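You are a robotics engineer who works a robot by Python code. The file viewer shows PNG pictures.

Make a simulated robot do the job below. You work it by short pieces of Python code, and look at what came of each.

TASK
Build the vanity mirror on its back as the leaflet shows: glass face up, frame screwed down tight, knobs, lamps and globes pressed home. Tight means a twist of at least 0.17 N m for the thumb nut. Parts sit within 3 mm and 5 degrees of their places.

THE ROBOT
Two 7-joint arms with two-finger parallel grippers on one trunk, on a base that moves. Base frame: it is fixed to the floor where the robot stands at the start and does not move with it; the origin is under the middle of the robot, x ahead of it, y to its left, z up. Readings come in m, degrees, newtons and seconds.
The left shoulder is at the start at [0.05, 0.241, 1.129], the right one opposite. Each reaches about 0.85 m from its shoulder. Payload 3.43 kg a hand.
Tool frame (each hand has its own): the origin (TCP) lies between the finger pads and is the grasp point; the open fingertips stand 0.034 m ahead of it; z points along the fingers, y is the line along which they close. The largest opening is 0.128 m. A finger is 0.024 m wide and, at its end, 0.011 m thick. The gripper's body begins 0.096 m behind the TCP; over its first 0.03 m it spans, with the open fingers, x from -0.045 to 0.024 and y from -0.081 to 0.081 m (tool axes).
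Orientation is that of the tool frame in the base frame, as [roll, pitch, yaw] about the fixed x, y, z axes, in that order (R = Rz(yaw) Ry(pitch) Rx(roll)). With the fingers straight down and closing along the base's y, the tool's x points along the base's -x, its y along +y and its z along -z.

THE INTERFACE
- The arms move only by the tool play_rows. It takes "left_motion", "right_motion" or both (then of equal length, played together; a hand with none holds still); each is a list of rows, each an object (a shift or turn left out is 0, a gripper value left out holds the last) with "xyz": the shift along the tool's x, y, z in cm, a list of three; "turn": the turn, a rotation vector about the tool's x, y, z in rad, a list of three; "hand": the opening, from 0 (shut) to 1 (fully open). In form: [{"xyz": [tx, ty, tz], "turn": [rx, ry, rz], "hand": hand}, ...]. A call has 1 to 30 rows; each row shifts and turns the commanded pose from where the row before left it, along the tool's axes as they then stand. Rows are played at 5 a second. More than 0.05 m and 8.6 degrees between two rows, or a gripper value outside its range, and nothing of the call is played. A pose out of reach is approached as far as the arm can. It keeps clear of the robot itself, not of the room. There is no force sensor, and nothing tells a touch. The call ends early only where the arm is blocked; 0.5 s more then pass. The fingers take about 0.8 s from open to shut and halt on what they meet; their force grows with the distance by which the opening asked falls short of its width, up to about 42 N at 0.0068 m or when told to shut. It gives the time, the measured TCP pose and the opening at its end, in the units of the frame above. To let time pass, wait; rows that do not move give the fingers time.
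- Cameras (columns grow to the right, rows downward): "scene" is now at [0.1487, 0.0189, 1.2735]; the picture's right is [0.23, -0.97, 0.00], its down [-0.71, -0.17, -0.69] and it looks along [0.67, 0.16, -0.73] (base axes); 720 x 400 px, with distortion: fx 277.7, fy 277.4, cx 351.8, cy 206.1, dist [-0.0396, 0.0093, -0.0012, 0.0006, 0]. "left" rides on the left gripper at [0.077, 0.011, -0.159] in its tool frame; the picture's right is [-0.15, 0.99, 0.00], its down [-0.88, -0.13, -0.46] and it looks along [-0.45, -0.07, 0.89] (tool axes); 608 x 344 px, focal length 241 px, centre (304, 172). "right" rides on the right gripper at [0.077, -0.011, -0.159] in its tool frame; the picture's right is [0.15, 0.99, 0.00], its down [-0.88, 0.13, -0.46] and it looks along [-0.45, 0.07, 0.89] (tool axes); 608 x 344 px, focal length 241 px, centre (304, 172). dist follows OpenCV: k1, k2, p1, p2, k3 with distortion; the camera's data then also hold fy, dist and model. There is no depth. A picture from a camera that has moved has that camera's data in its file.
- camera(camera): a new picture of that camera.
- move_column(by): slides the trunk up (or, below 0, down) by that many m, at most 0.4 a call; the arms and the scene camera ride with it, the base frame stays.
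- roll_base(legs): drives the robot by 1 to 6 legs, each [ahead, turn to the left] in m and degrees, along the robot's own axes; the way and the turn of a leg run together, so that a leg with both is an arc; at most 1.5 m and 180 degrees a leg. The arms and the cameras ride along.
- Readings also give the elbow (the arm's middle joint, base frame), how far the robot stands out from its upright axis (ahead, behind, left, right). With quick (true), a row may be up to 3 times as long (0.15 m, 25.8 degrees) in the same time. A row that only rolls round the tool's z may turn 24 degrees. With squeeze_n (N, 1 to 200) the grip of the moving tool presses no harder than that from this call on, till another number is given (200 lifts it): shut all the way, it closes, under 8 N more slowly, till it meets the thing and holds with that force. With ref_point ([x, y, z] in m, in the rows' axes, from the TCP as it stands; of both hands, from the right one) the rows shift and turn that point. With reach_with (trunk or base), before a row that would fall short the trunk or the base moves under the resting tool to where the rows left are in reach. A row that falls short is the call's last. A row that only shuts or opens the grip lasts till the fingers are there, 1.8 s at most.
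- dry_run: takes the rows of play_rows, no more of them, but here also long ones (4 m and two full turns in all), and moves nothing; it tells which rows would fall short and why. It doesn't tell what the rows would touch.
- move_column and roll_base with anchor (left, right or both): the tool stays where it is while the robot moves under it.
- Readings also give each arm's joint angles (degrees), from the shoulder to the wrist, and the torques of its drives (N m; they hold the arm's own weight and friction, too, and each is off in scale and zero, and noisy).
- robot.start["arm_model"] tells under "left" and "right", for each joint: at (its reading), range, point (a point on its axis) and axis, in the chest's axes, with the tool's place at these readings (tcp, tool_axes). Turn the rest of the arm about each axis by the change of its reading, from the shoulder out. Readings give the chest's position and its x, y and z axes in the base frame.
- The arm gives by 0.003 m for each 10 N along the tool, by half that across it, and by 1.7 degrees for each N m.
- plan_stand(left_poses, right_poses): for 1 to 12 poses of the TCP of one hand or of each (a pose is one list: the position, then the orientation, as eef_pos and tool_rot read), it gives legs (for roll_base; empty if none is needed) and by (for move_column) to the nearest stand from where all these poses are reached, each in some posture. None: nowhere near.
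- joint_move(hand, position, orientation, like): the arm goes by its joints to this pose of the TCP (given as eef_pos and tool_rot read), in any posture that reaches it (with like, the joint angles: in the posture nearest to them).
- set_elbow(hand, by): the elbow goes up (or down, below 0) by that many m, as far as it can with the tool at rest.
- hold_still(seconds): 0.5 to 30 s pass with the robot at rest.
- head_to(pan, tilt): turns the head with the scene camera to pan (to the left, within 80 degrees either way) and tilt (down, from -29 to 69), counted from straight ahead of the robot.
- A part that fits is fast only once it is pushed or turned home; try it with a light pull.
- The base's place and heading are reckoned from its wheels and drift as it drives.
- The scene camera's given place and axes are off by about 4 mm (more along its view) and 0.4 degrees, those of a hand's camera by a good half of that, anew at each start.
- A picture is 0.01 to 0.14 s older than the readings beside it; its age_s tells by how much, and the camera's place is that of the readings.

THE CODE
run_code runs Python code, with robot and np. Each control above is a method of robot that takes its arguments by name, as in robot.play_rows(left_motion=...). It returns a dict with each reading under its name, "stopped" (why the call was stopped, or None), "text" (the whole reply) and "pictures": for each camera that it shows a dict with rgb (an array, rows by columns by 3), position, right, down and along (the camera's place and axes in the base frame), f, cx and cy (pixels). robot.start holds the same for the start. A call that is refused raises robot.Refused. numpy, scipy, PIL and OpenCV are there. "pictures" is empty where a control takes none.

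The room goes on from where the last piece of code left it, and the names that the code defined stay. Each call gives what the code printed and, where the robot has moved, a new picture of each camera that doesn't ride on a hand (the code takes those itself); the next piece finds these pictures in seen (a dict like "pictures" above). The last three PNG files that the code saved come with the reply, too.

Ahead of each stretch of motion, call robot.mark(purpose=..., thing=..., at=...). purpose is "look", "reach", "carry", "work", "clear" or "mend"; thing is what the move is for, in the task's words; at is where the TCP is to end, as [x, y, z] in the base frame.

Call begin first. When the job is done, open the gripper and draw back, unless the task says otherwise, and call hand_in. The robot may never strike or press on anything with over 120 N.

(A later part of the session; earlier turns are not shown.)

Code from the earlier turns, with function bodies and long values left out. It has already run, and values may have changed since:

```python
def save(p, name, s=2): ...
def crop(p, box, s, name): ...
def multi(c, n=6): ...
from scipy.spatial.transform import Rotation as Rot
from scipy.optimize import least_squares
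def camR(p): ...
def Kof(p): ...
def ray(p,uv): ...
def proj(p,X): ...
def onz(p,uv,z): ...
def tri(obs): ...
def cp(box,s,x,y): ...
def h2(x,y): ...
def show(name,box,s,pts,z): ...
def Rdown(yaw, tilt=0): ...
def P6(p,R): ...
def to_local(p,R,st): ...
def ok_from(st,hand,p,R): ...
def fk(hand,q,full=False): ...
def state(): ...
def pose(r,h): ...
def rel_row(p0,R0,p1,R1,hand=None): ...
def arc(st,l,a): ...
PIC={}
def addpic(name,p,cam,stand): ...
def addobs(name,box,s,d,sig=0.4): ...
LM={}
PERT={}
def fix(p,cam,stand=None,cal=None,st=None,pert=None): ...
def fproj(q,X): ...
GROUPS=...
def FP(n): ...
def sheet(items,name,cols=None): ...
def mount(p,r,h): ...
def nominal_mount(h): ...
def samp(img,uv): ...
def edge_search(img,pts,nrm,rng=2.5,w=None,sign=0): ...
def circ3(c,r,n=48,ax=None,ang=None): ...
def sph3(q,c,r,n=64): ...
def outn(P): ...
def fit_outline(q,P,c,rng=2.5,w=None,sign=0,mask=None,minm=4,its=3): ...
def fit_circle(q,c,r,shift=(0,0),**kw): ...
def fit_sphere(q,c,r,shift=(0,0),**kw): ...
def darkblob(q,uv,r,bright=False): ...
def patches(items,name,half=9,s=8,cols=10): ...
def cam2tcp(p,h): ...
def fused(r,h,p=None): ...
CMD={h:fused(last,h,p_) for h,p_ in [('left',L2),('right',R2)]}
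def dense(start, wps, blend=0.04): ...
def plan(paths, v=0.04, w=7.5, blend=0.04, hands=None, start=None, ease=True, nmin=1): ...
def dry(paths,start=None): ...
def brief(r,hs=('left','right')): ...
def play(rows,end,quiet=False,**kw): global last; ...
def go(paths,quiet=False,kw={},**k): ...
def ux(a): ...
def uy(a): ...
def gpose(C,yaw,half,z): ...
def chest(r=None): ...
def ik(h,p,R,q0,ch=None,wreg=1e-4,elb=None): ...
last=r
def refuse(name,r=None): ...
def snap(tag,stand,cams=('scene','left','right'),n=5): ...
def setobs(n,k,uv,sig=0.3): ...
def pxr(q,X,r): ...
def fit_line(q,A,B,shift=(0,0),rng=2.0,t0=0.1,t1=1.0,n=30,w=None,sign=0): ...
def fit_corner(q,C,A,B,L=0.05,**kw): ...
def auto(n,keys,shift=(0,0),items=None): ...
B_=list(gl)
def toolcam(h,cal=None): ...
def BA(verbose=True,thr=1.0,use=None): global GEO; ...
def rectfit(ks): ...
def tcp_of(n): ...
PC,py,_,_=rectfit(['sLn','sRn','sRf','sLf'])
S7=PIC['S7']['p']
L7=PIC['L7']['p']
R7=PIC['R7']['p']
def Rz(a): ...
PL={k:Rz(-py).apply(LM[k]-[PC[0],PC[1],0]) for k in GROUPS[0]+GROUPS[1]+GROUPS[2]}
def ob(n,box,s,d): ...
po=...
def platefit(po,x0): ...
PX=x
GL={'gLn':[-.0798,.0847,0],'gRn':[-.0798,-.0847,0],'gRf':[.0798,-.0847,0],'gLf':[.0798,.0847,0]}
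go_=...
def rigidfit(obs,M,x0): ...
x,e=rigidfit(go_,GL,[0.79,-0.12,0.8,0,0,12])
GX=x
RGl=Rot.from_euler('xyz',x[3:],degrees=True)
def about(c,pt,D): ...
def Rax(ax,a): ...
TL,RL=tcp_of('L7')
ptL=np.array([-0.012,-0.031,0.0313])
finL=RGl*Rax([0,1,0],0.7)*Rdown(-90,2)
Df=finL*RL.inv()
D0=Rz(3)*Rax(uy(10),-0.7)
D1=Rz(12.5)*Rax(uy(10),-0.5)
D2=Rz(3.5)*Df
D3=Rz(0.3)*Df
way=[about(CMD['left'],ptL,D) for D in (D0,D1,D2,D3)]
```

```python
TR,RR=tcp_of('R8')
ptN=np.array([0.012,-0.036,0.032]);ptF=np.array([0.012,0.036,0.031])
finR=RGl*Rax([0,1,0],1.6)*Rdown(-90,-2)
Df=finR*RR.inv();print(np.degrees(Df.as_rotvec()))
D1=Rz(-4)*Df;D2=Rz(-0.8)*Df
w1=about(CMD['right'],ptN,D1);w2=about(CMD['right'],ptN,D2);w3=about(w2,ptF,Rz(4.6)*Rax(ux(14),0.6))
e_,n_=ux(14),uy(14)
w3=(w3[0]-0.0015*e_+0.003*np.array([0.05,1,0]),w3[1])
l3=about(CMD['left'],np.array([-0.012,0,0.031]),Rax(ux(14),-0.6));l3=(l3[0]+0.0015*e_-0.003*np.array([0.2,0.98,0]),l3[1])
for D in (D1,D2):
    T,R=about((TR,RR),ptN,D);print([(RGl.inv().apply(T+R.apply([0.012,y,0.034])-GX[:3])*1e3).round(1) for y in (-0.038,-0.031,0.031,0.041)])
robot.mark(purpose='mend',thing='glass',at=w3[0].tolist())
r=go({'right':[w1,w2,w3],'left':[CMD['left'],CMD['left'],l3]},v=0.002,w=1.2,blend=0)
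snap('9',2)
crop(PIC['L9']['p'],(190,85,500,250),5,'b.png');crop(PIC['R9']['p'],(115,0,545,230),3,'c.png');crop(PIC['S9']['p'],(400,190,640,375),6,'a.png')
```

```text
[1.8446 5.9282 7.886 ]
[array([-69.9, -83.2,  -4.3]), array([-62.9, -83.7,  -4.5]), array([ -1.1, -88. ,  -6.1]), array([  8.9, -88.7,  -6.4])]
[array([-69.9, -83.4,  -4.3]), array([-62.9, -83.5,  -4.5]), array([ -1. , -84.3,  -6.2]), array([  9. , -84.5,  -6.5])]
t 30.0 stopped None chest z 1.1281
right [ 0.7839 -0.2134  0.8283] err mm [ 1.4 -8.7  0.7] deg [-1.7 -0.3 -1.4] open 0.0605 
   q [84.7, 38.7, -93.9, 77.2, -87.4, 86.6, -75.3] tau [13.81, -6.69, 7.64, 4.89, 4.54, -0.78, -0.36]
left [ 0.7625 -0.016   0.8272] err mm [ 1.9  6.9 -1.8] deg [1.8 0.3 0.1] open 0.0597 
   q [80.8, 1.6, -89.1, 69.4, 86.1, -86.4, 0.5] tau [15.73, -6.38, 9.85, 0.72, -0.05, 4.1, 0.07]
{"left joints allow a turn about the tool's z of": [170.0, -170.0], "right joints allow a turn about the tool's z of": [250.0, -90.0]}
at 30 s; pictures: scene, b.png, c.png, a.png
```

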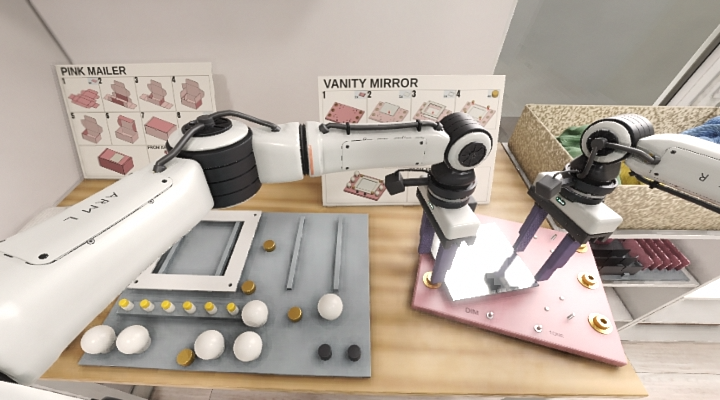

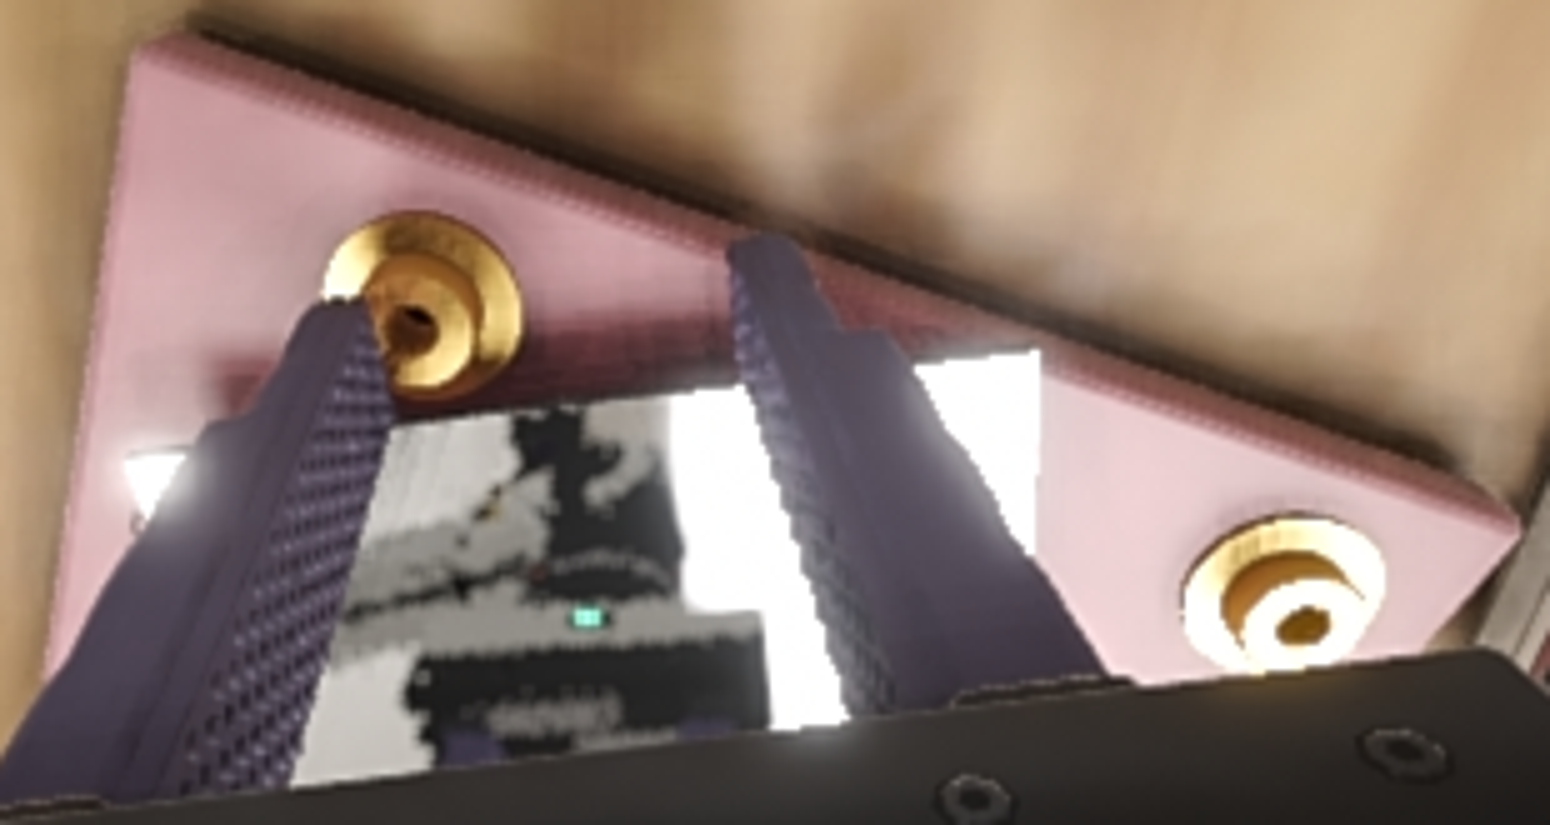

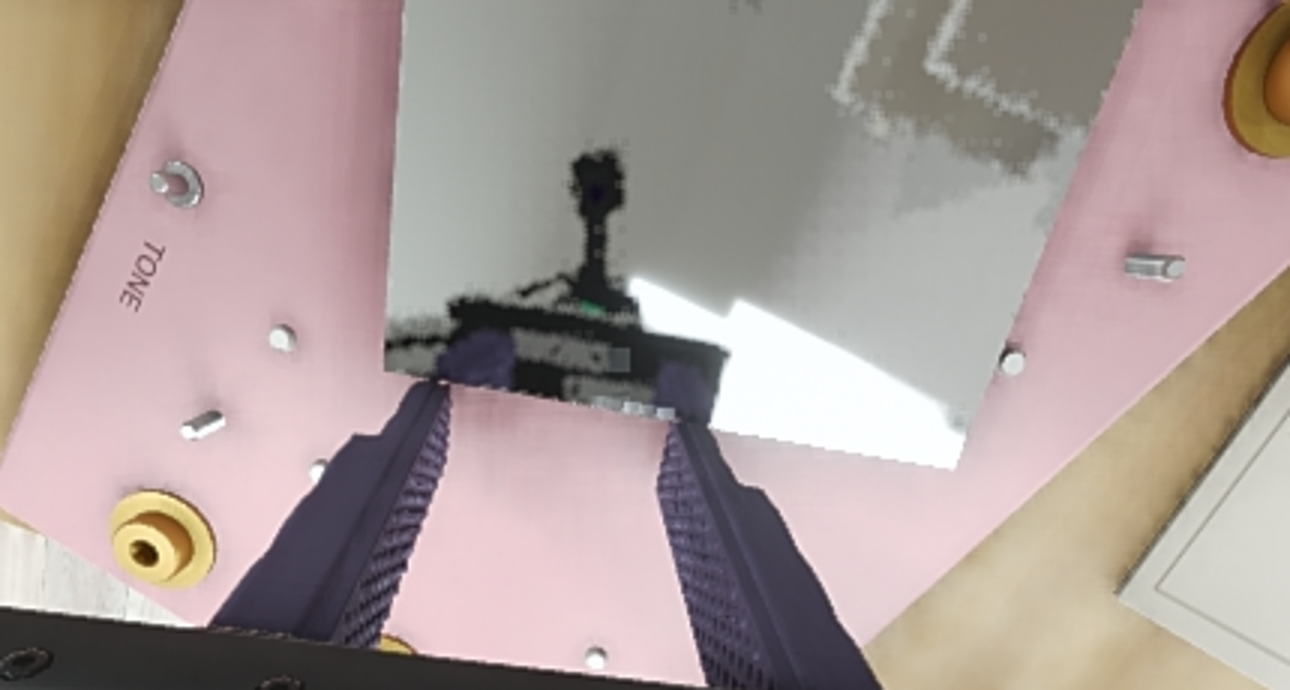

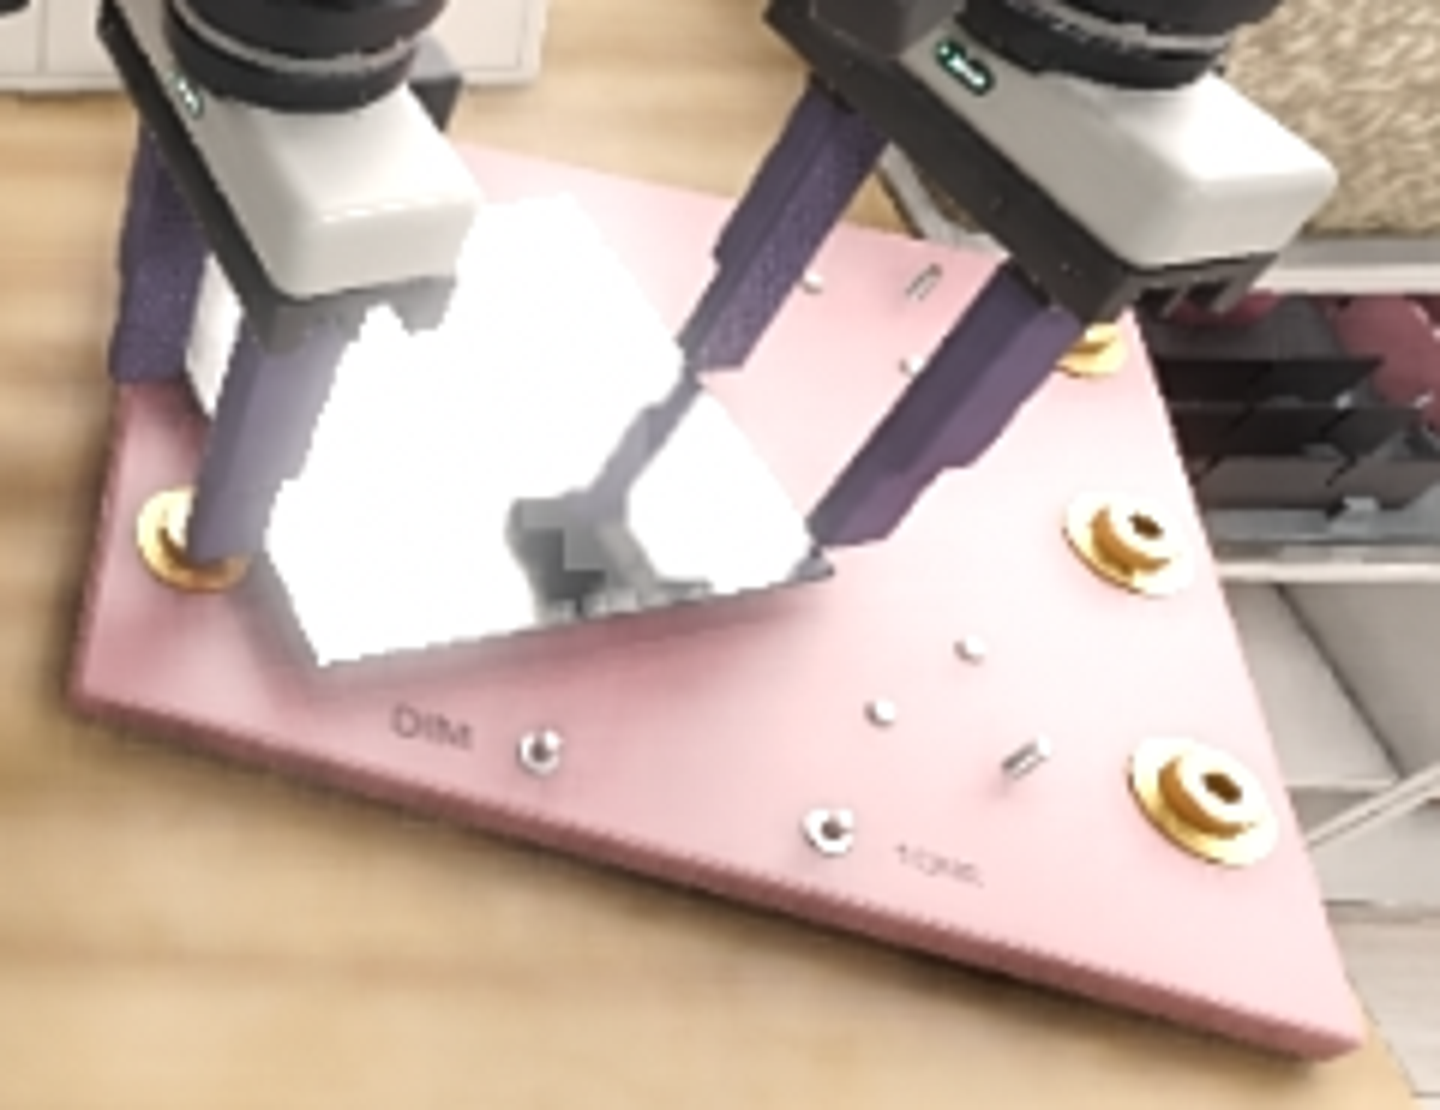

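```python
auto('S9',['hLn','hRn','hRf','fRn','fRf','iRn','iRf','mRn','mRf','mLn']+B_);sd=BA(False)
po=ob('S9',(400,190),6,dict(sRn=(1221,787),sRm=(1143,527),pFR=(881,711),pRn=(971,648),tRn=(1042,746),tRf=(935,272)))+ob('L9',(190,85),5,dict(sLf=(1302,627),sLn=(410,330)))+ob('R9',(115,0),3,dict(sRn=(145,552),pFR=(281,338),pBL=(1014,362),tLf=(1173,267),tRn=(190,432),pRf=(596,658)))
PX,e=platefit(po,PX[:3]);print('plate',PX,e.round(1).tolist())
go_=ob('S9',(400,190),6,dict(gLn=(321,666),gRn=(834,572),gRf=(567,195)))+ob('L9',(190,85),5,dict(gLf=(1039,350),gLn=(122,456)))+ob('R9',(115,0),3,dict(gRn=(384,371),gRf=(957,469)))
GX,e=rigidfit(go_,GL,GX);print('glass',GX,e.round(1).tolist());RGl=Rot.from_euler('xyz',GX[3:],degrees=True)
def tips(tag):
    for n,h in [('L'+tag,'left'),('R'+tag,'right')]:
        T,R=tcp_of(n)
        print(h,[(RGl.inv().apply(T+R.apply([-0.012 if h=='left' else 0.012,y,0.034])-GX[:3])*1e3).round(1).tolist() for y in (-0.031,0.031)],(RGl.inv()*R*Rdown(-90).inv()).as_rotvec(degrees=True).round(1))
tips('9')
for k in ['sLm','sLn','tLn','tLf','pBL']:
    W=Rz(PX[2]).apply(PL[k])+[PX[0],PX[1],0];print(k,'in glass',(RGl.inv().apply(W-GX[:3])*1e3).round(1))
```

```text
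plate [  0.7893  -0.1824 -11.8731   0.0006] [[0.7, 0.3], [1.0, 0.3], [0.8, 0.1], [0.9, 0.1], [0.2, 0.5], [0.5, -0.5], [0.3, 0.2], [-0.1, 0.2], [0.6, -0.2], [0.3, -0.3], [-0.0, -0.4], [-0.1, -0.1], [0.7, -1.1], [0.4, -0.0]]
glass [ 0.7845 -0.1109  0.7979  0.0439  2.1887 15.1102] [[-0.0, 0.1], [1.0, 0.3], [0.9, 0.1], [0.1, -0.2], [0.2, 0.3], [0.2, -0.3], [0.1, -0.2]]
left [[-30.6, 84.7, -3.3], [31.3, 84.4, -6.2]] [-0.9  2.7 -0.2]
right [[-61.5, -85.3, -2.4], [0.4, -84.5, -6.3]] [3.6 3.6 0.6]
sLm in glass [52.3 59.7 -4.5]
sLn in glass [-25.   99.1  -7.5]
tLn in glass [-51.2  56.4  -5.6]
tLf in glass [110.4 -26.2   0.7]
pBL in glass [ 89.5 -55.2 -11.7]
at 30 s; pictures: none, as the robot has not moved
```

```python
def rigid(C,D,dp,n=1):
    out={h:[] for h in CMD}
    for t in np.arange(1,n+1)/n:
        Dt=Rot.from_rotvec(D.as_rotvec()*t)
        for h in CMD: out[h].append((C+Dt.apply(CMD[h][0]-C)+np.array(dp)*t,Dt*CMD[h][1]))
    return out
D=Rz(GX[5])*RGl.inv()
paths=rigid(GX[:3],D,[0,0,0.016])
robot.mark(purpose='mend',thing='glass',at=paths['left'][-1][0].tolist())
r=go(paths,v=0.003,w=0.6,blend=0)
snap('10',2)
crop(PIC['L10']['p'],(190,85,500,250),5,'b.png');crop(PIC['R10']['p'],(115,0,545,230),3,'c.png');crop(PIC['S10']['p'],(400,190,640,375),6,'a.png')
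```

```text
t 31.7 stopped None chest z 1.1281
left [ 0.7606 -0.0161  0.8428] err mm [ 1.2  7.1 -2.1] deg [1.6 0.5 0.3] open 0.0597 
   q [82.4, 2.0, -88.8, 72.0, 85.4, -87.4, 2.9] tau [16.44, -6.34, 10.7, 0.49, -0.36, 4.41, 0.03]
right [ 0.7828 -0.2134  0.8419] err mm [ 1.4 -8.4 -0.7] deg [-1.9 -0.1 -1.2] open 0.0605 
   q [85.9, 40.7, -93.1, 80.6, -87.8, 86.5, -74.1] tau [13.41, -6.89, 7.81, 5.38, 4.88, -0.95, -0.39]
{"left joints allow a turn about the tool's z of": [170.0, -170.0], "right joints allow a turn about the tool's z of": [250.0, -90.0]}
at 32 s; pictures: scene, b.png, c.png, a.png
```

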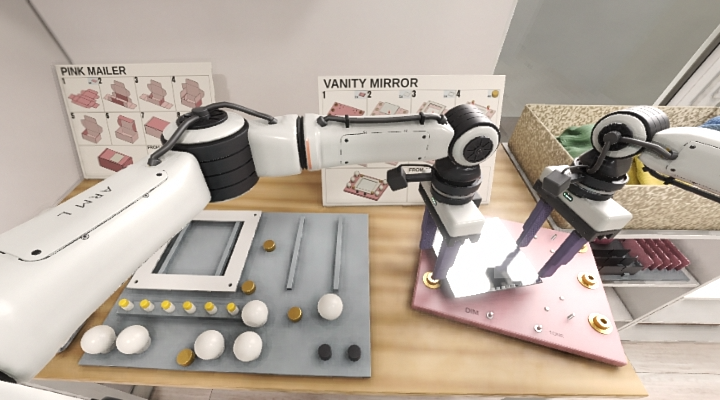

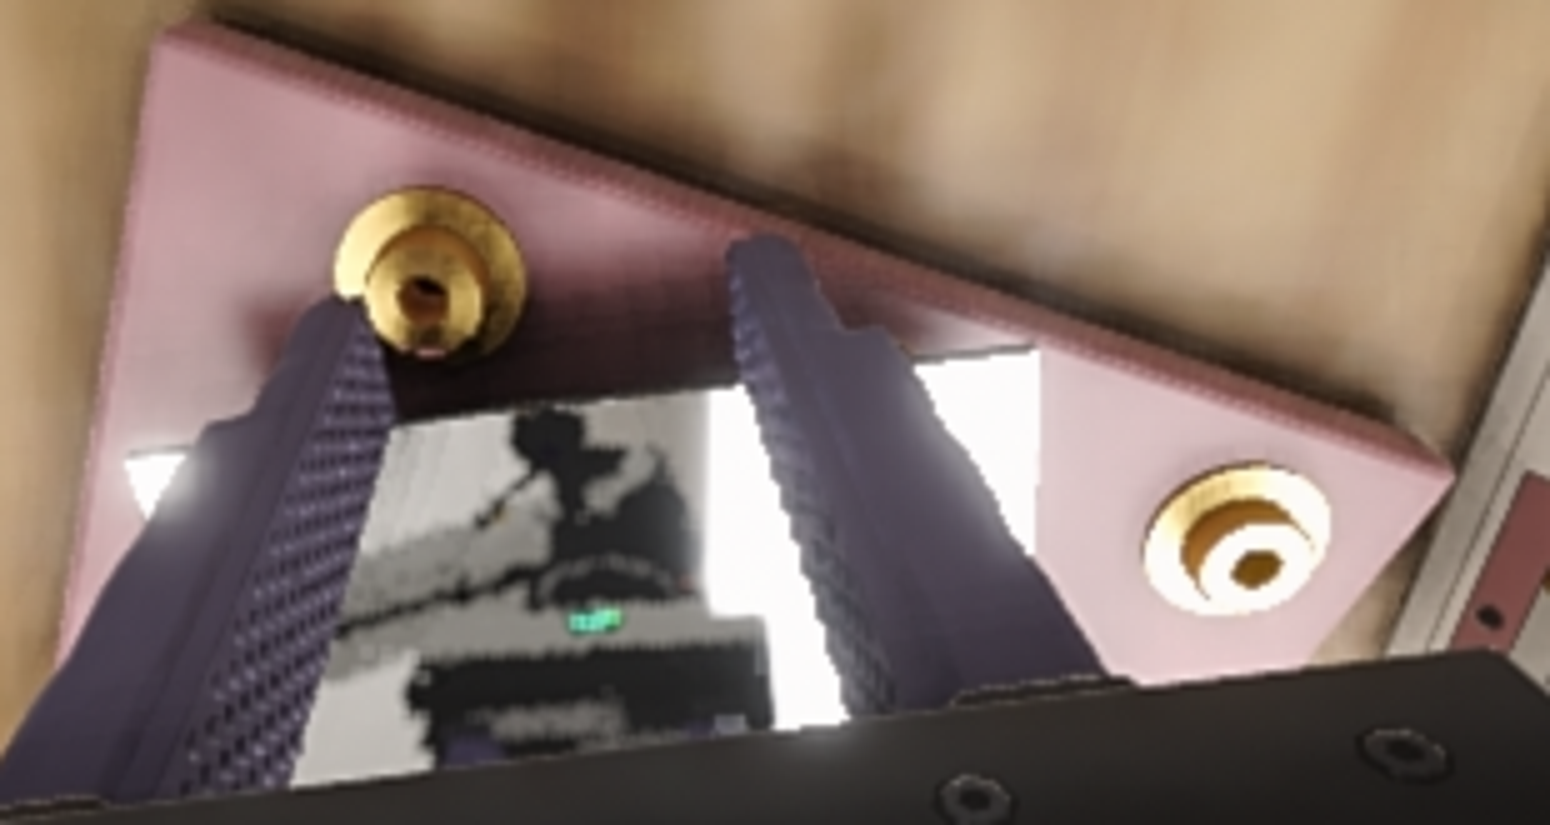

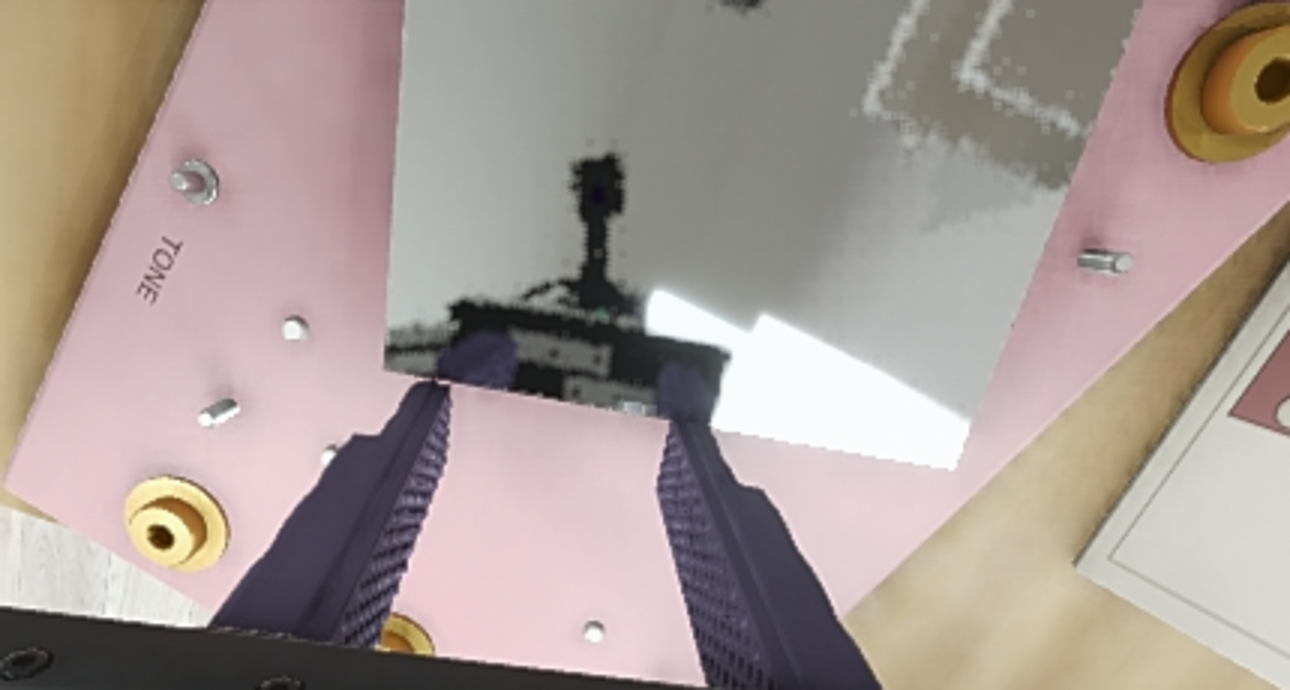

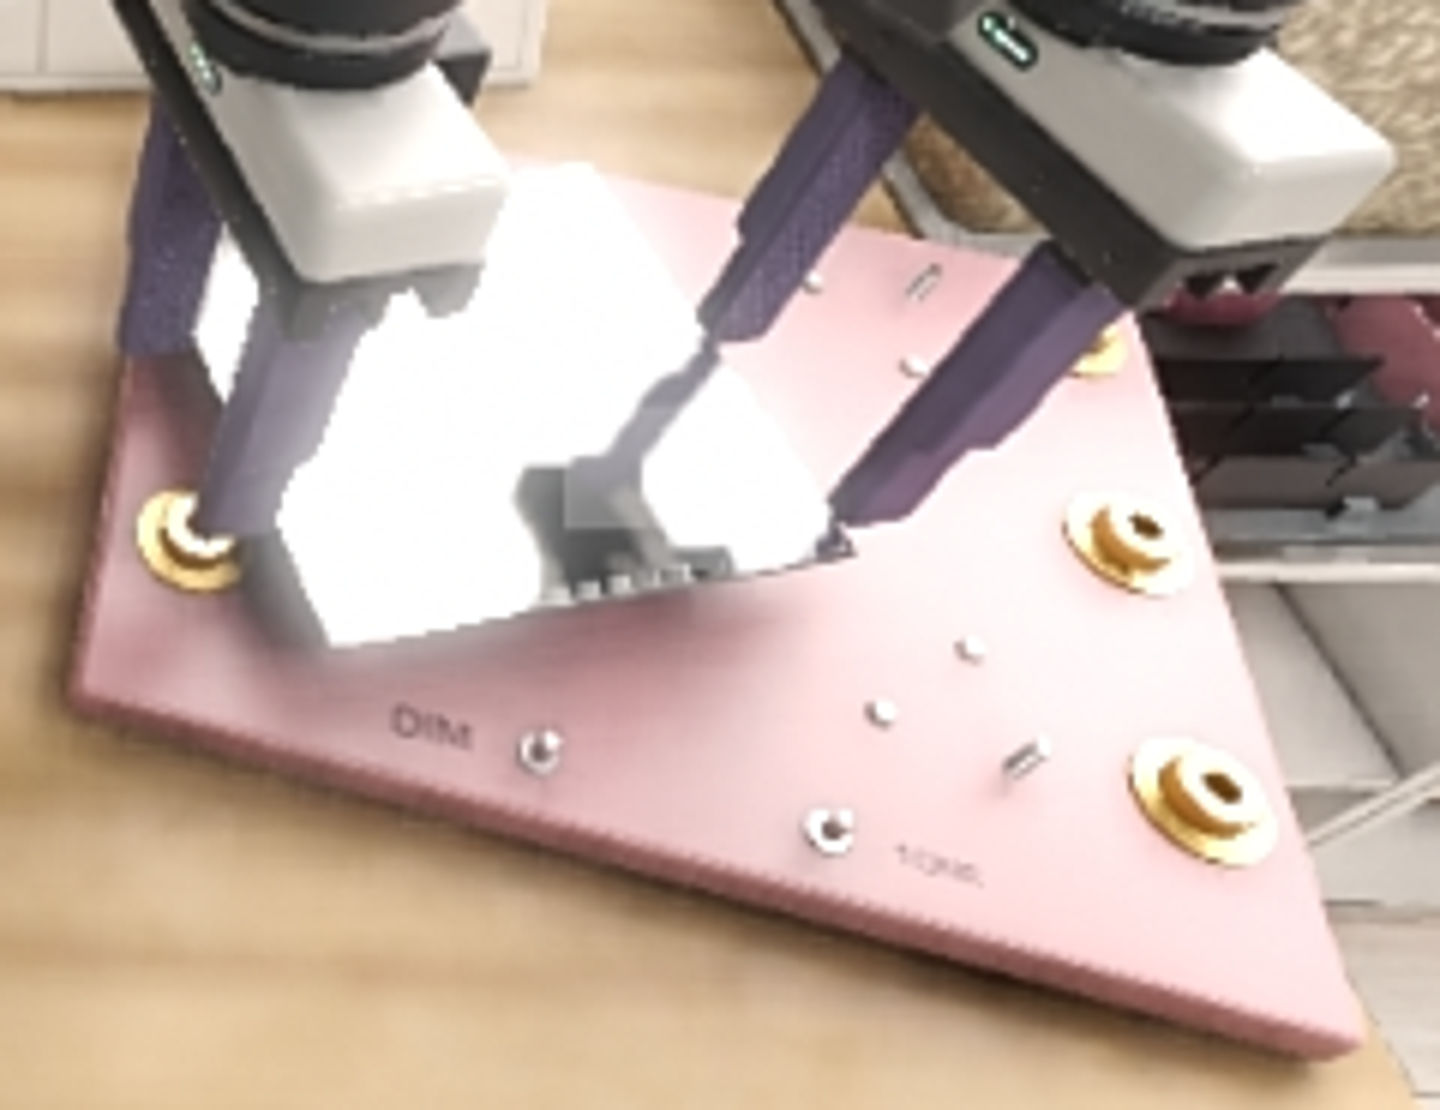

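```python
def base_move(legs,**kw):
    global last
    s0=np.array(last['robot x, y, heading']);before={h:fused(last,h) for h in CMD}
    r=robot.roll_base(legs=legs,**kw);last=r
    after={h:fused(r,h) for h in CMD}
    a=np.mean([(after[h][1]*before[h][1].inv()).as_rotvec(degrees=True)[2] for h in CMD]+[r['robot x, y, heading'][2]-s0[2]]*2);D=Rz(a)
    t=np.mean([after[h][0]-D.apply(before[h][0]) for h in CMD],0);t[2]=0
    for h in CMD: CMD[h]=(D.apply(CMD[h][0])+t,D*CMD[h][1])
    print(r['robot x, y, heading'],r['stopped']);return r
robot.mark(purpose='mend',thing='glass',at=[0.773,-0.088,0.843])
r=base_move([[0.037,-8.0]]);brief(r)
snap('11',3)
save(PIC['L11']['p'],'b.png',2);save(PIC['R11']['p'],'c.png',2)
```

```text
[0.3373, 0.0927, -15.9] None
t 33.2 stopped None chest z 1.1289
left [ 0.7754 -0.0863  0.8431] err mm [ 2.3  6.3 -1.8] deg [1.6 0.3 0.3] open 0.0597 
   q [82.4, 2.0, -88.7, 72.1, 85.4, -87.3, 3.0] tau [16.72, -4.97, 10.43, 0.82, -0.34, 4.1, 0.03]
right [ 0.7703 -0.2848  0.8417] err mm [ 0.9 -9.2 -0.9] deg [-1.5 -0.1 -1.7] open 0.0605 
   q [85.8, 41.0, -93.0, 80.7, -87.6, 86.2, -73.9] tau [13.32, -6.98, 7.63, 4.61, 4.53, -0.89, -0.38]
at 33 s; pictures: scene, b.png, c.png
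```

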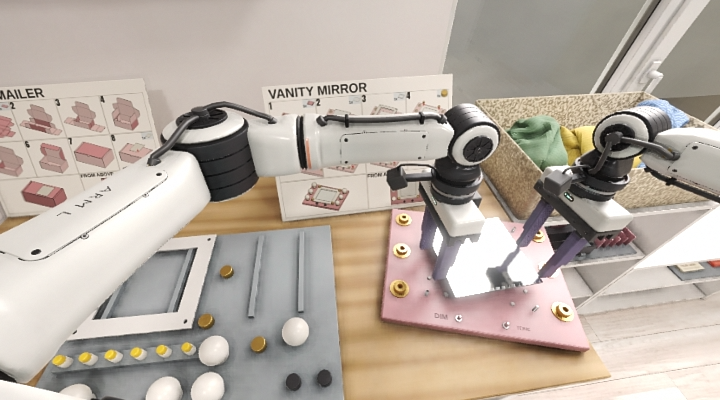

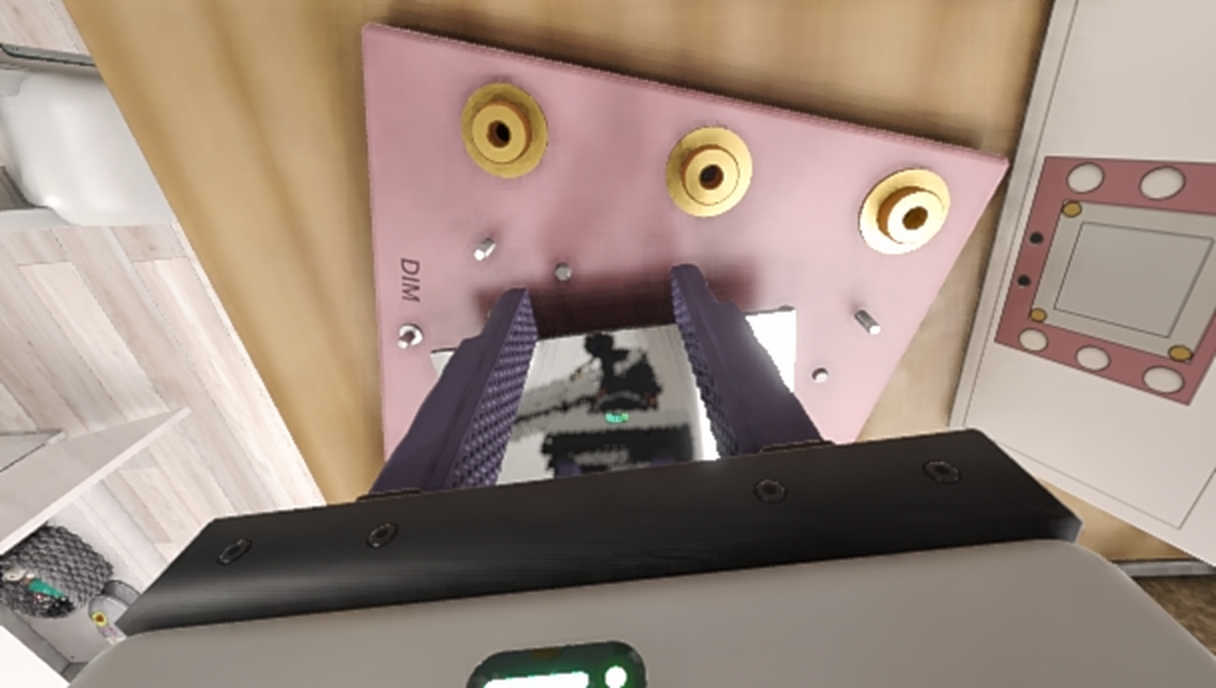

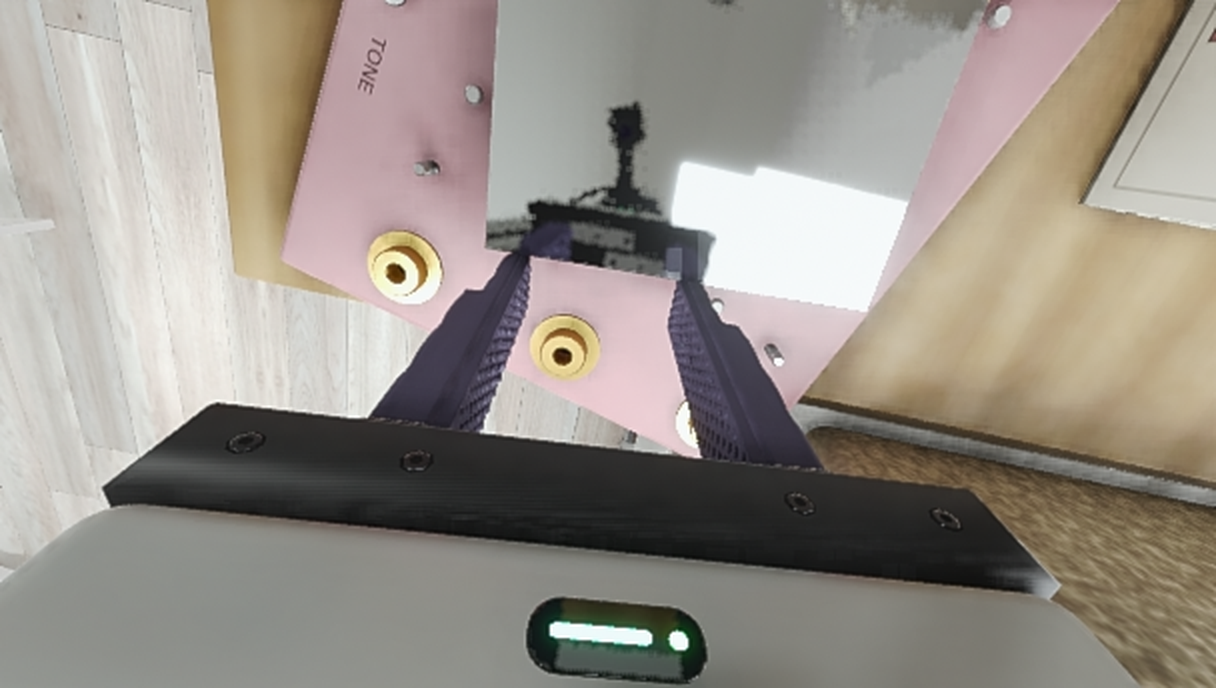

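```python
def center_now():
    T,R=fused(last,'left');return T+R.apply(GinL[0]),R*GinL[1]
T,R=tcp_of('L9');GinL=(R.inv().apply(GX[:3]-T),R.inv()*RGl)
C,Rg=center_now();print(C,Rg.as_euler('xyz',degrees=True))
robot.mark(purpose='mend',thing='glass',at=[0.809,-0.087,0.843])
r=go(rigid(C,Rz(-9.5),[0.001,0,0],4),v=0.003,w=1.0,blend=0)
C,Rg=center_now();print(C,Rg.as_euler('xyz',degrees=True))
if abs(r['left_joint torques'][6])<0.22:
    r=go(rigid(C,Rz(-11.9-Rg.as_euler('xyz',degrees=True)[2]),[0.001,0,-0.004],4),v=0.003,w=1.0,blend=0)
    C,Rg=center_now();print(C,Rg.as_euler('xyz',degrees=True))
snap('12',3)
crop(PIC['L12']['p'],(170,20,500,240),4,'b.png');crop(PIC['R12']['p'],(130,0,530,230),4,'c.png');crop(PIC['S12']['p'],(370,190,610,365),6,'a.png')
```

```text
[ 0.7851 -0.1832  0.814 ] [-0.1358  0.2955  7.225 ]
t 35.8 stopped None chest z 1.1289
left [ 0.7933 -0.0843  0.843 ] err mm [ 4.1  7.5 -1.9] deg [ 1.8 -0.4  0.5] open 0.0597 
   q [82.7, 1.1, -88.5, 67.6, 85.6, -87.9, -9.9] tau [15.63, -6.01, 9.97, 2.05, 0.44, 3.96, 0.06]
right [ 0.7553 -0.2811  0.8418] err mm [-0.  -9.3 -0.8] deg [-1.8  0.3 -0.8] open 0.0607 
   q [85.7, 43.7, -92.9, 85.7, -87.9, 85.6, -62.8] tau [13.41, -6.51, 8.16, 4.38, 4.07, -1.66, -0.39]
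{"left joints allow a turn about the tool's z of": [160.0, -180.0], "right joints allow a turn about the tool's z of": [230.0, -100.0]}
[ 0.7876 -0.1824  0.8142] [-0.0376 -0.0213 -2.11  ]
t 38.4 stopped None chest z 1.1289
left [ 0.8123 -0.0869  0.8397] err mm [ 6.7  6.5 -1.2] deg [ 1.6 -0.5  0.3] open 0.0594 
   q [82.5, -0.7, -88.4, 61.4, 85.6, -88.1, -24.3] tau [15.07, -7.78, 9.38, 2.51, 1.17, 3.44, 0.09]
right [ 0.7407 -0.2739  0.8392] err mm [-0.9 -8.9  0.6] deg [-1.5  0.3 -0.7] open 0.0607 
   q [84.9, 46.5, -92.8, 91.2, -88.5, 84.0, -50.6] tau [13.7, -5.67, 8.48, 3.65, 3.3, -2.18, -0.34]
{"left joints allow a turn about the tool's z of": [140.0, -200.0], "right joints allow a turn about the tool's z of": [220.0, -120.0]}
[ 0.7891 -0.182   0.8109] [ -0.1097   0.1327 -12.1083]
at 38 s; pictures: scene, b.png, c.png, a.png
```

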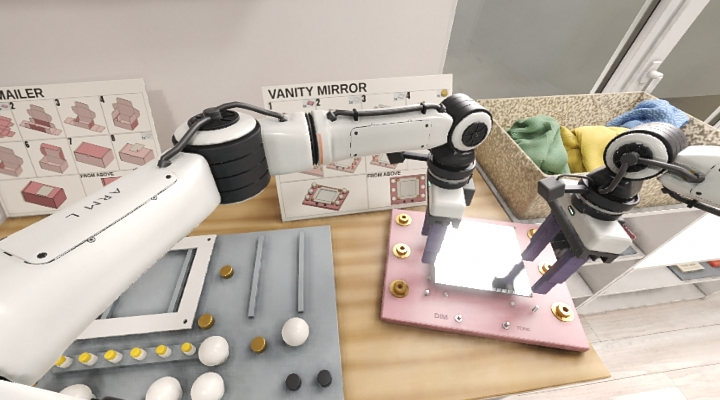

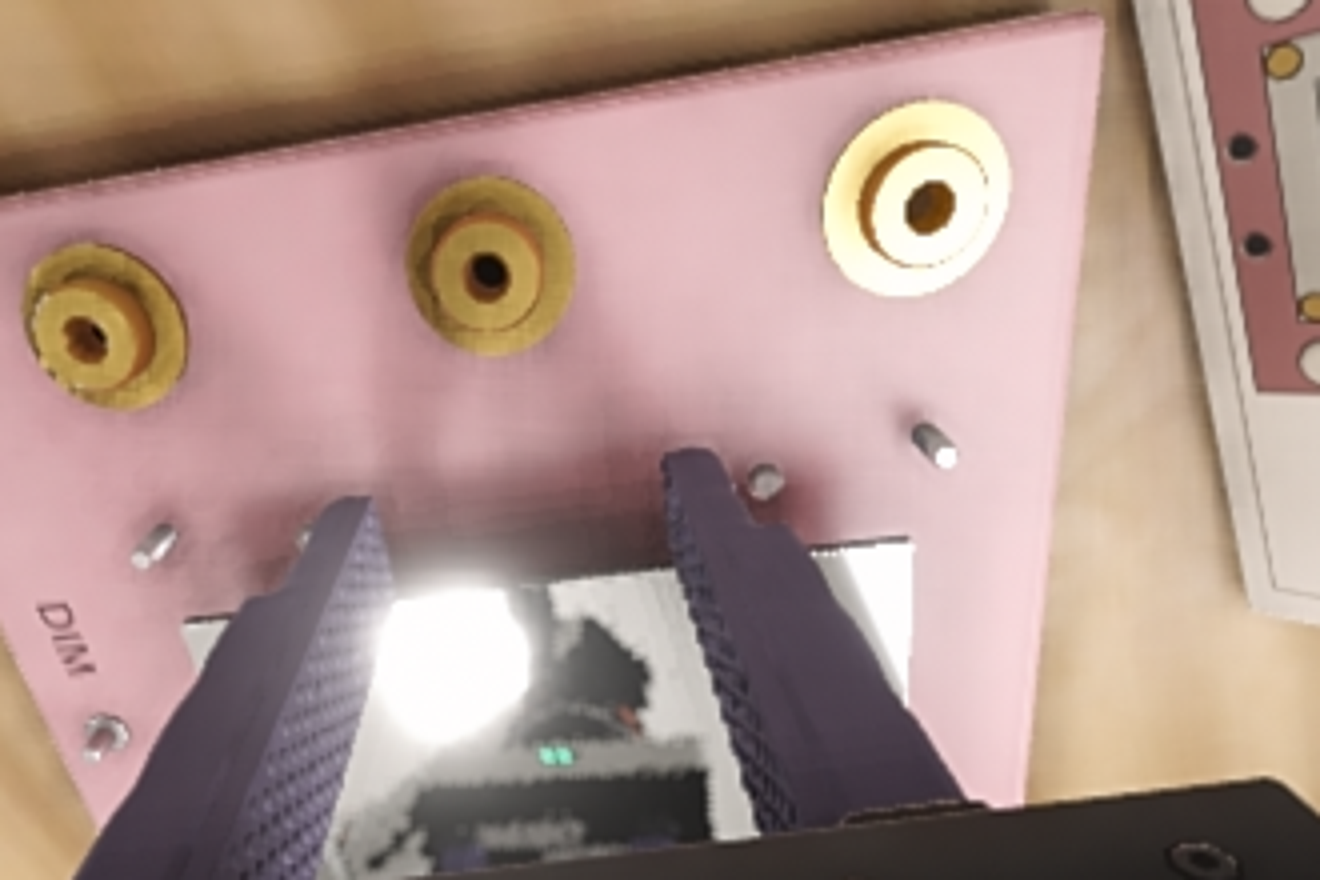

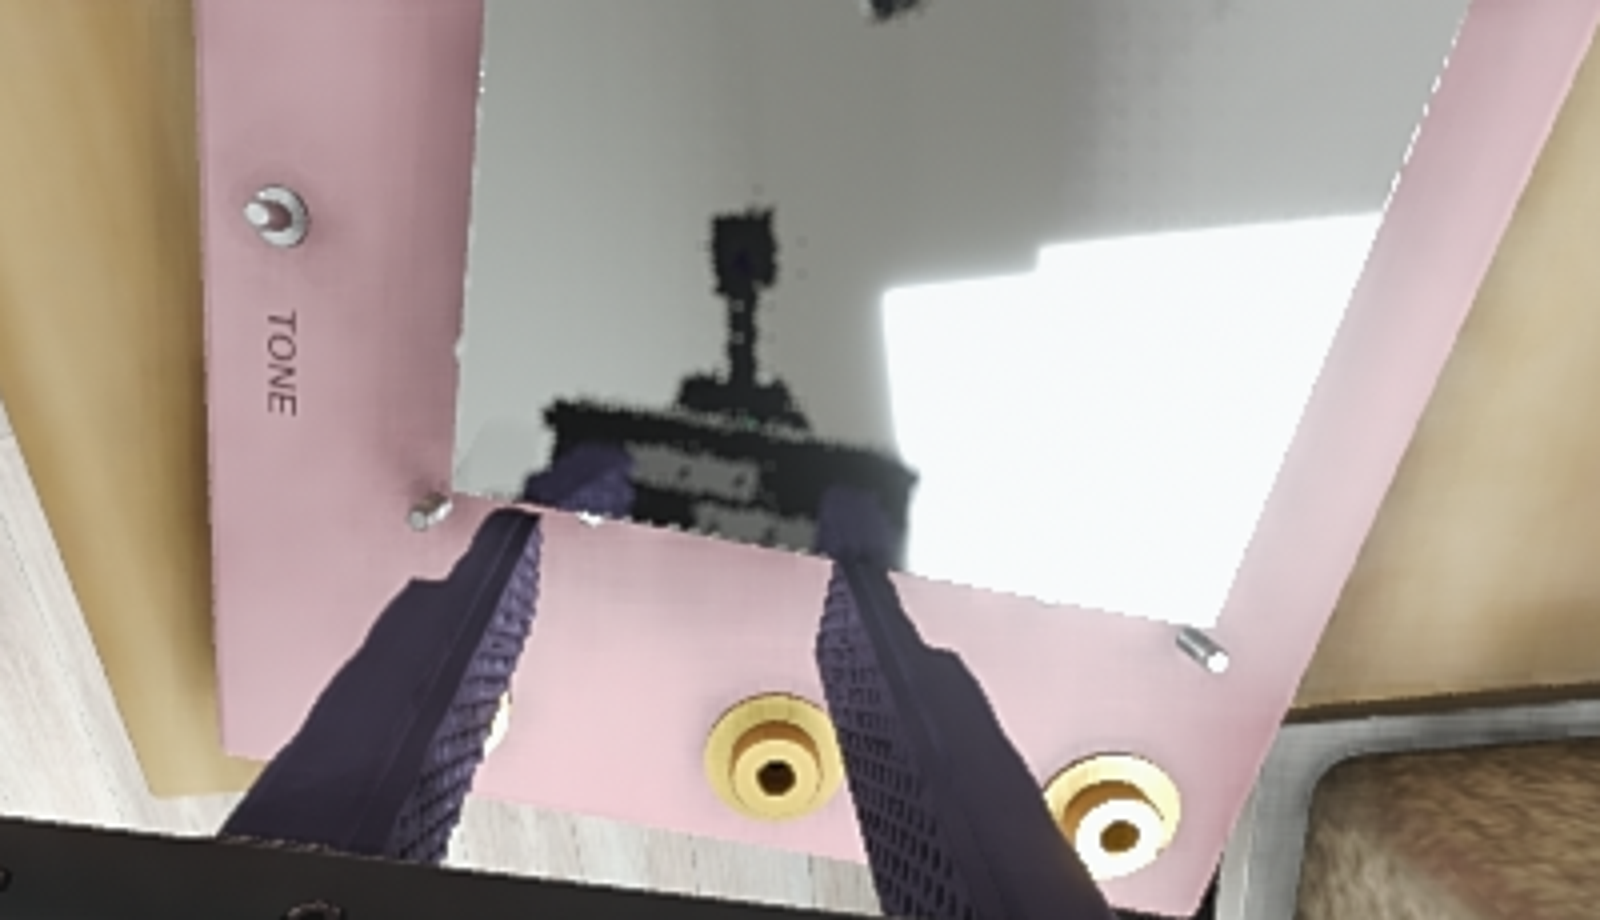

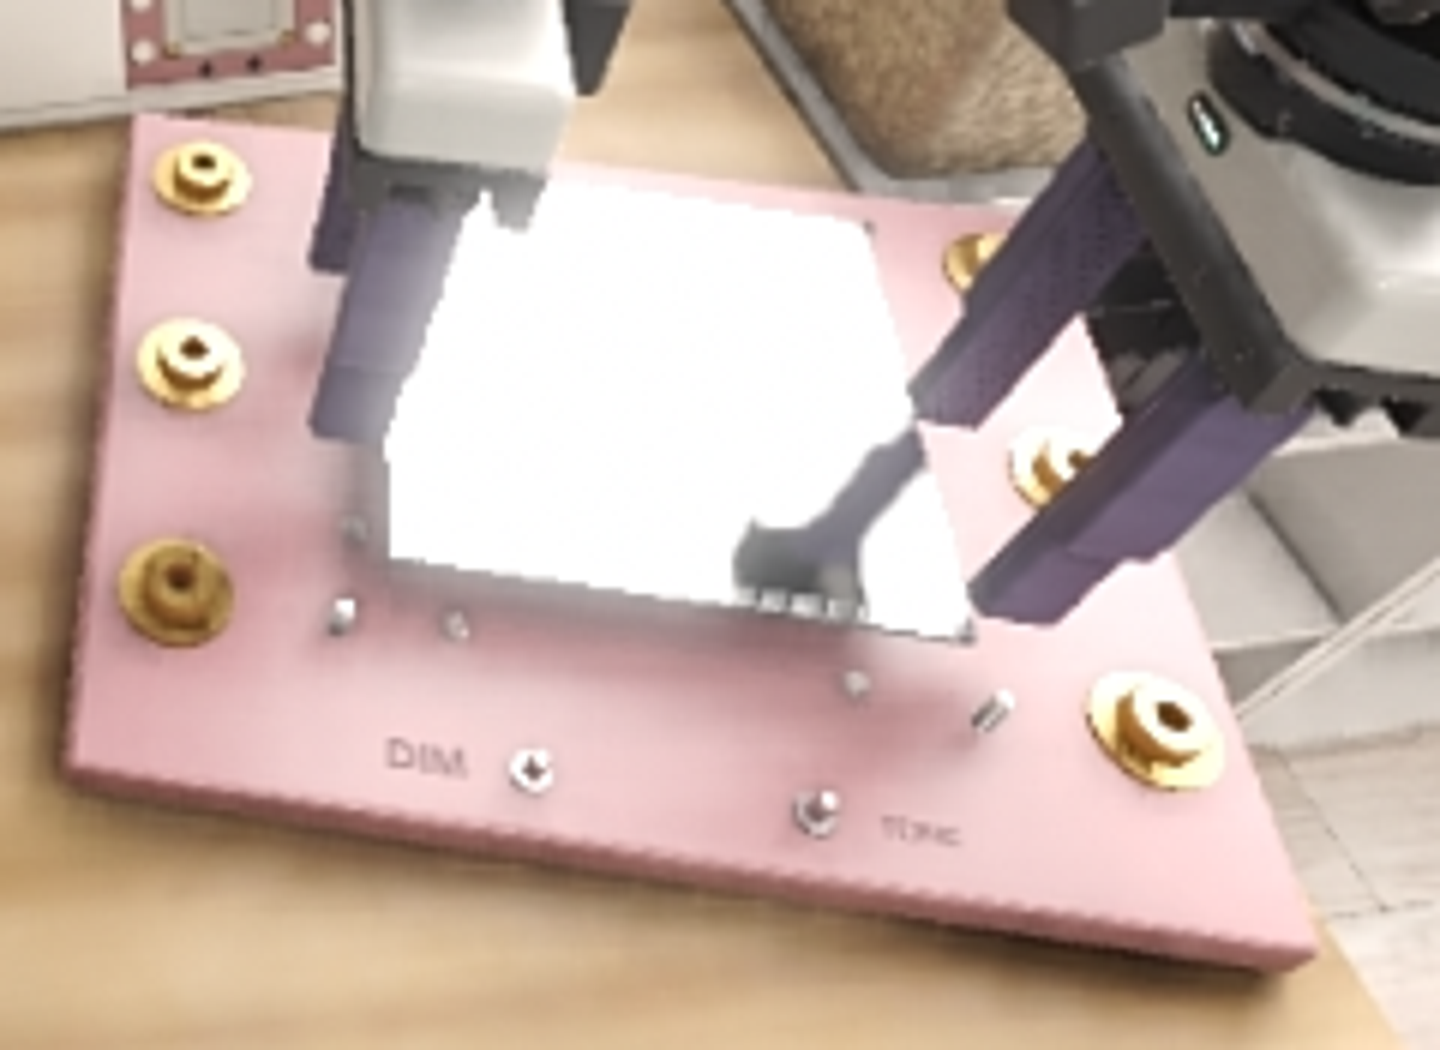

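```python
def sym():
    M={}
    for s,sy in (('L',1),('R',-1)):
        for t,sx in (('n',-1),('m',0),('f',1)): M['s'+s+t]=np.array([sx*0.0869,sy*0.1458,0.7914])
        for t,sx in (('n',-1),('f',1)):
            M['t'+s+t]=np.array([sx*0.091,sy*0.0959,0.7944]);M['p'+s+t]=np.array([sx*0.0548,sy*0.0898,0.7827])
        M['pF'+s]=np.array([-0.0849,sy*0.0598,0.7827]);M['pB'+s]=np.array([0.0849,sy*0.0598,0.7827])
    return M
PL=sym()
def obn(n,box,s,d,sig=0.35): return [(n,k,cp(box,s,*v),sig) for k,v in d.items()]
SPR={'scene':np.r_[[.001]*3,[np.radians(.12)]*3],'left':np.r_[[.0006]*3,[np.radians(.1)]*3]};SPR['right']=SPR['left']
def joint(obs,px,body=None,bx=None,free=(),extra=None,verbose=True):
    ns=sorted(set(o[0] for o in obs));fr=list(free)
    x0=np.r_[px[:3],0,np.zeros(6*len(ns)),bx if body else [],np.array([PL[k] for k in fr]).ravel()]
    a=4+6*len(ns);b=a+(6 if body else 0)
    def f(x,det=False):
        Q={n:fix(PIC[n]['p'],PIC[n]['cam'],PIC[n]['stand'],pert=x[4+6*i:10+6*i]) for i,n in enumerate(ns)}
        Rp=Rz(x[2]);out=[];E=[]
        if body: Rb=Rot.from_euler('xyz',x[a+3:a+6],degrees=True)
        for n,k,uv,sg in obs:
            if body and k in body: X=Rb.apply(body[k])+x[a:a+3]
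            else: X=Rp.apply(x[b+3*fr.index(k):b+3*fr.index(k)+3] if k in fr else PL[k])+[x[0],x[1],x[3]]
            e=fproj(Q[n],X)[0]-uv;E.append((n,k,e.round(1).tolist()));out.append(e/sg)
        if det: return E,Q
        for i,n in enumerate(ns): out.append(x[4+6*i:10+6*i]/SPR[PIC[n]['cam']])
        out.append([x[3]/0.0015])
        if extra: out.append(extra(x[a:b]))
        return np.concatenate(out)
    sc=np.r_[1e-3,1e-3,.3,1e-3,[1e-3]*(6*len(ns)),([1e-3]*3+[.3]*3) if body else [],[1e-3]*(3*len(fr))]
    s=least_squares(f,x0,x_scale=sc,loss='soft_l1',f_scale=2);x=s.x;E,Q=f(x,True)
    for i,n in enumerate(ns): PERT[n]=x[4+6*i:10+6*i]
    if verbose: print('plate',x[:4],'rms',np.sqrt(np.mean([np.square(e[2]) for e in E])).round(2),[e for e in E if np.abs(e[2]).max()>0.7])
    return x[:4],(x[a:b] if body else None),{k:x[b+3*i:b+3*i+3] for i,k in enumerate(fr)}
PL['kL']=np.array([-0.117,0.038,0.79]);PL['kR']=np.array([-0.117,-0.038,0.79]);PL['wL']=np.array([-0.117,0.038,0.78]);PL['wR']=np.array([-0.117,-0.038,0.78])
PL['bLf']=np.array([0.091,0.096,0.778]);PL['bRn']=np.array([-0.091,-0.096,0.778])
o12=obn('L12',(170,20),4,dict(sLn=(85,340),sLm=(487,277),sLf=(930,207),tLn=(142,559),tLf=(946,458),pLf=(766,485),kL=(92,752),wL=(105,735)))+obn('L12',(170,20),4,dict(gLn=(183,625),gLf=(913,543)))\
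 +obn('R12',(130,0),4,dict(sRm=(776,778),sRf=(1121,837),tRn=(418,519),tRf=(1218,661),kR=(257,213),wR=(279,216),gRn=(453,491),gRf=(1213,628)))\
 +obn('S12',(370,190),6,dict(sLn=(181,578),sLm=(194,347),sLf=(203,162),sRn=(1171,717),tLn=(346,606),tRn=(1005,698),pFR=(857,683),pFL=(457,622),kR=(826,800),wL=(531,771),wR=(817,814)))+obn('S12',(370,190),6,dict(gLn=(388,560),gRn=(976,640),gRf=(872,222)),0.6)
PX,GX,fr=joint(o12,PX,GL,np.r_[C,0,0,-12],free=['kL','kR','wL','wR'])
print(fr);RGl=Rot.from_euler('xyz',GX[3:],degrees=True)
print('glass',GX,'rel',Rz(-PX[2]).apply(GX[:3]-[PX[0],PX[1],PX[3]])*1e3,GX[5]-PX[2]);tips('12')
```

```text
plate [  0.7893  -0.1826 -11.8922   0.0012] rms 0.29 [('S12', 'gRf', [-1.6, 0.1])]
{'kL': array([-0.1314,  0.0373,  0.7847]), 'kR': array([-0.1277, -0.04  ,  0.7905]), 'wL': array([-0.1279,  0.0403,  0.7815]), 'wR': array([-0.1277, -0.0403,  0.7809])}
glass [  0.7891  -0.183    0.8095   0.3293  -0.5014 -12.0841] rel [ -0.0952  -0.5105 808.3267] -0.1919411819172936
left [[-30.8, 85.3, -2.2], [31.1, 85.1, -5.8]] [-1.4  3.4 -0.2]
right [[-61.3, -85.5, -1.5], [0.6, -84.1, -5.7]] [3.4 4.  1.2]
at 38 s; pictures: none, as the robot has not moved
```

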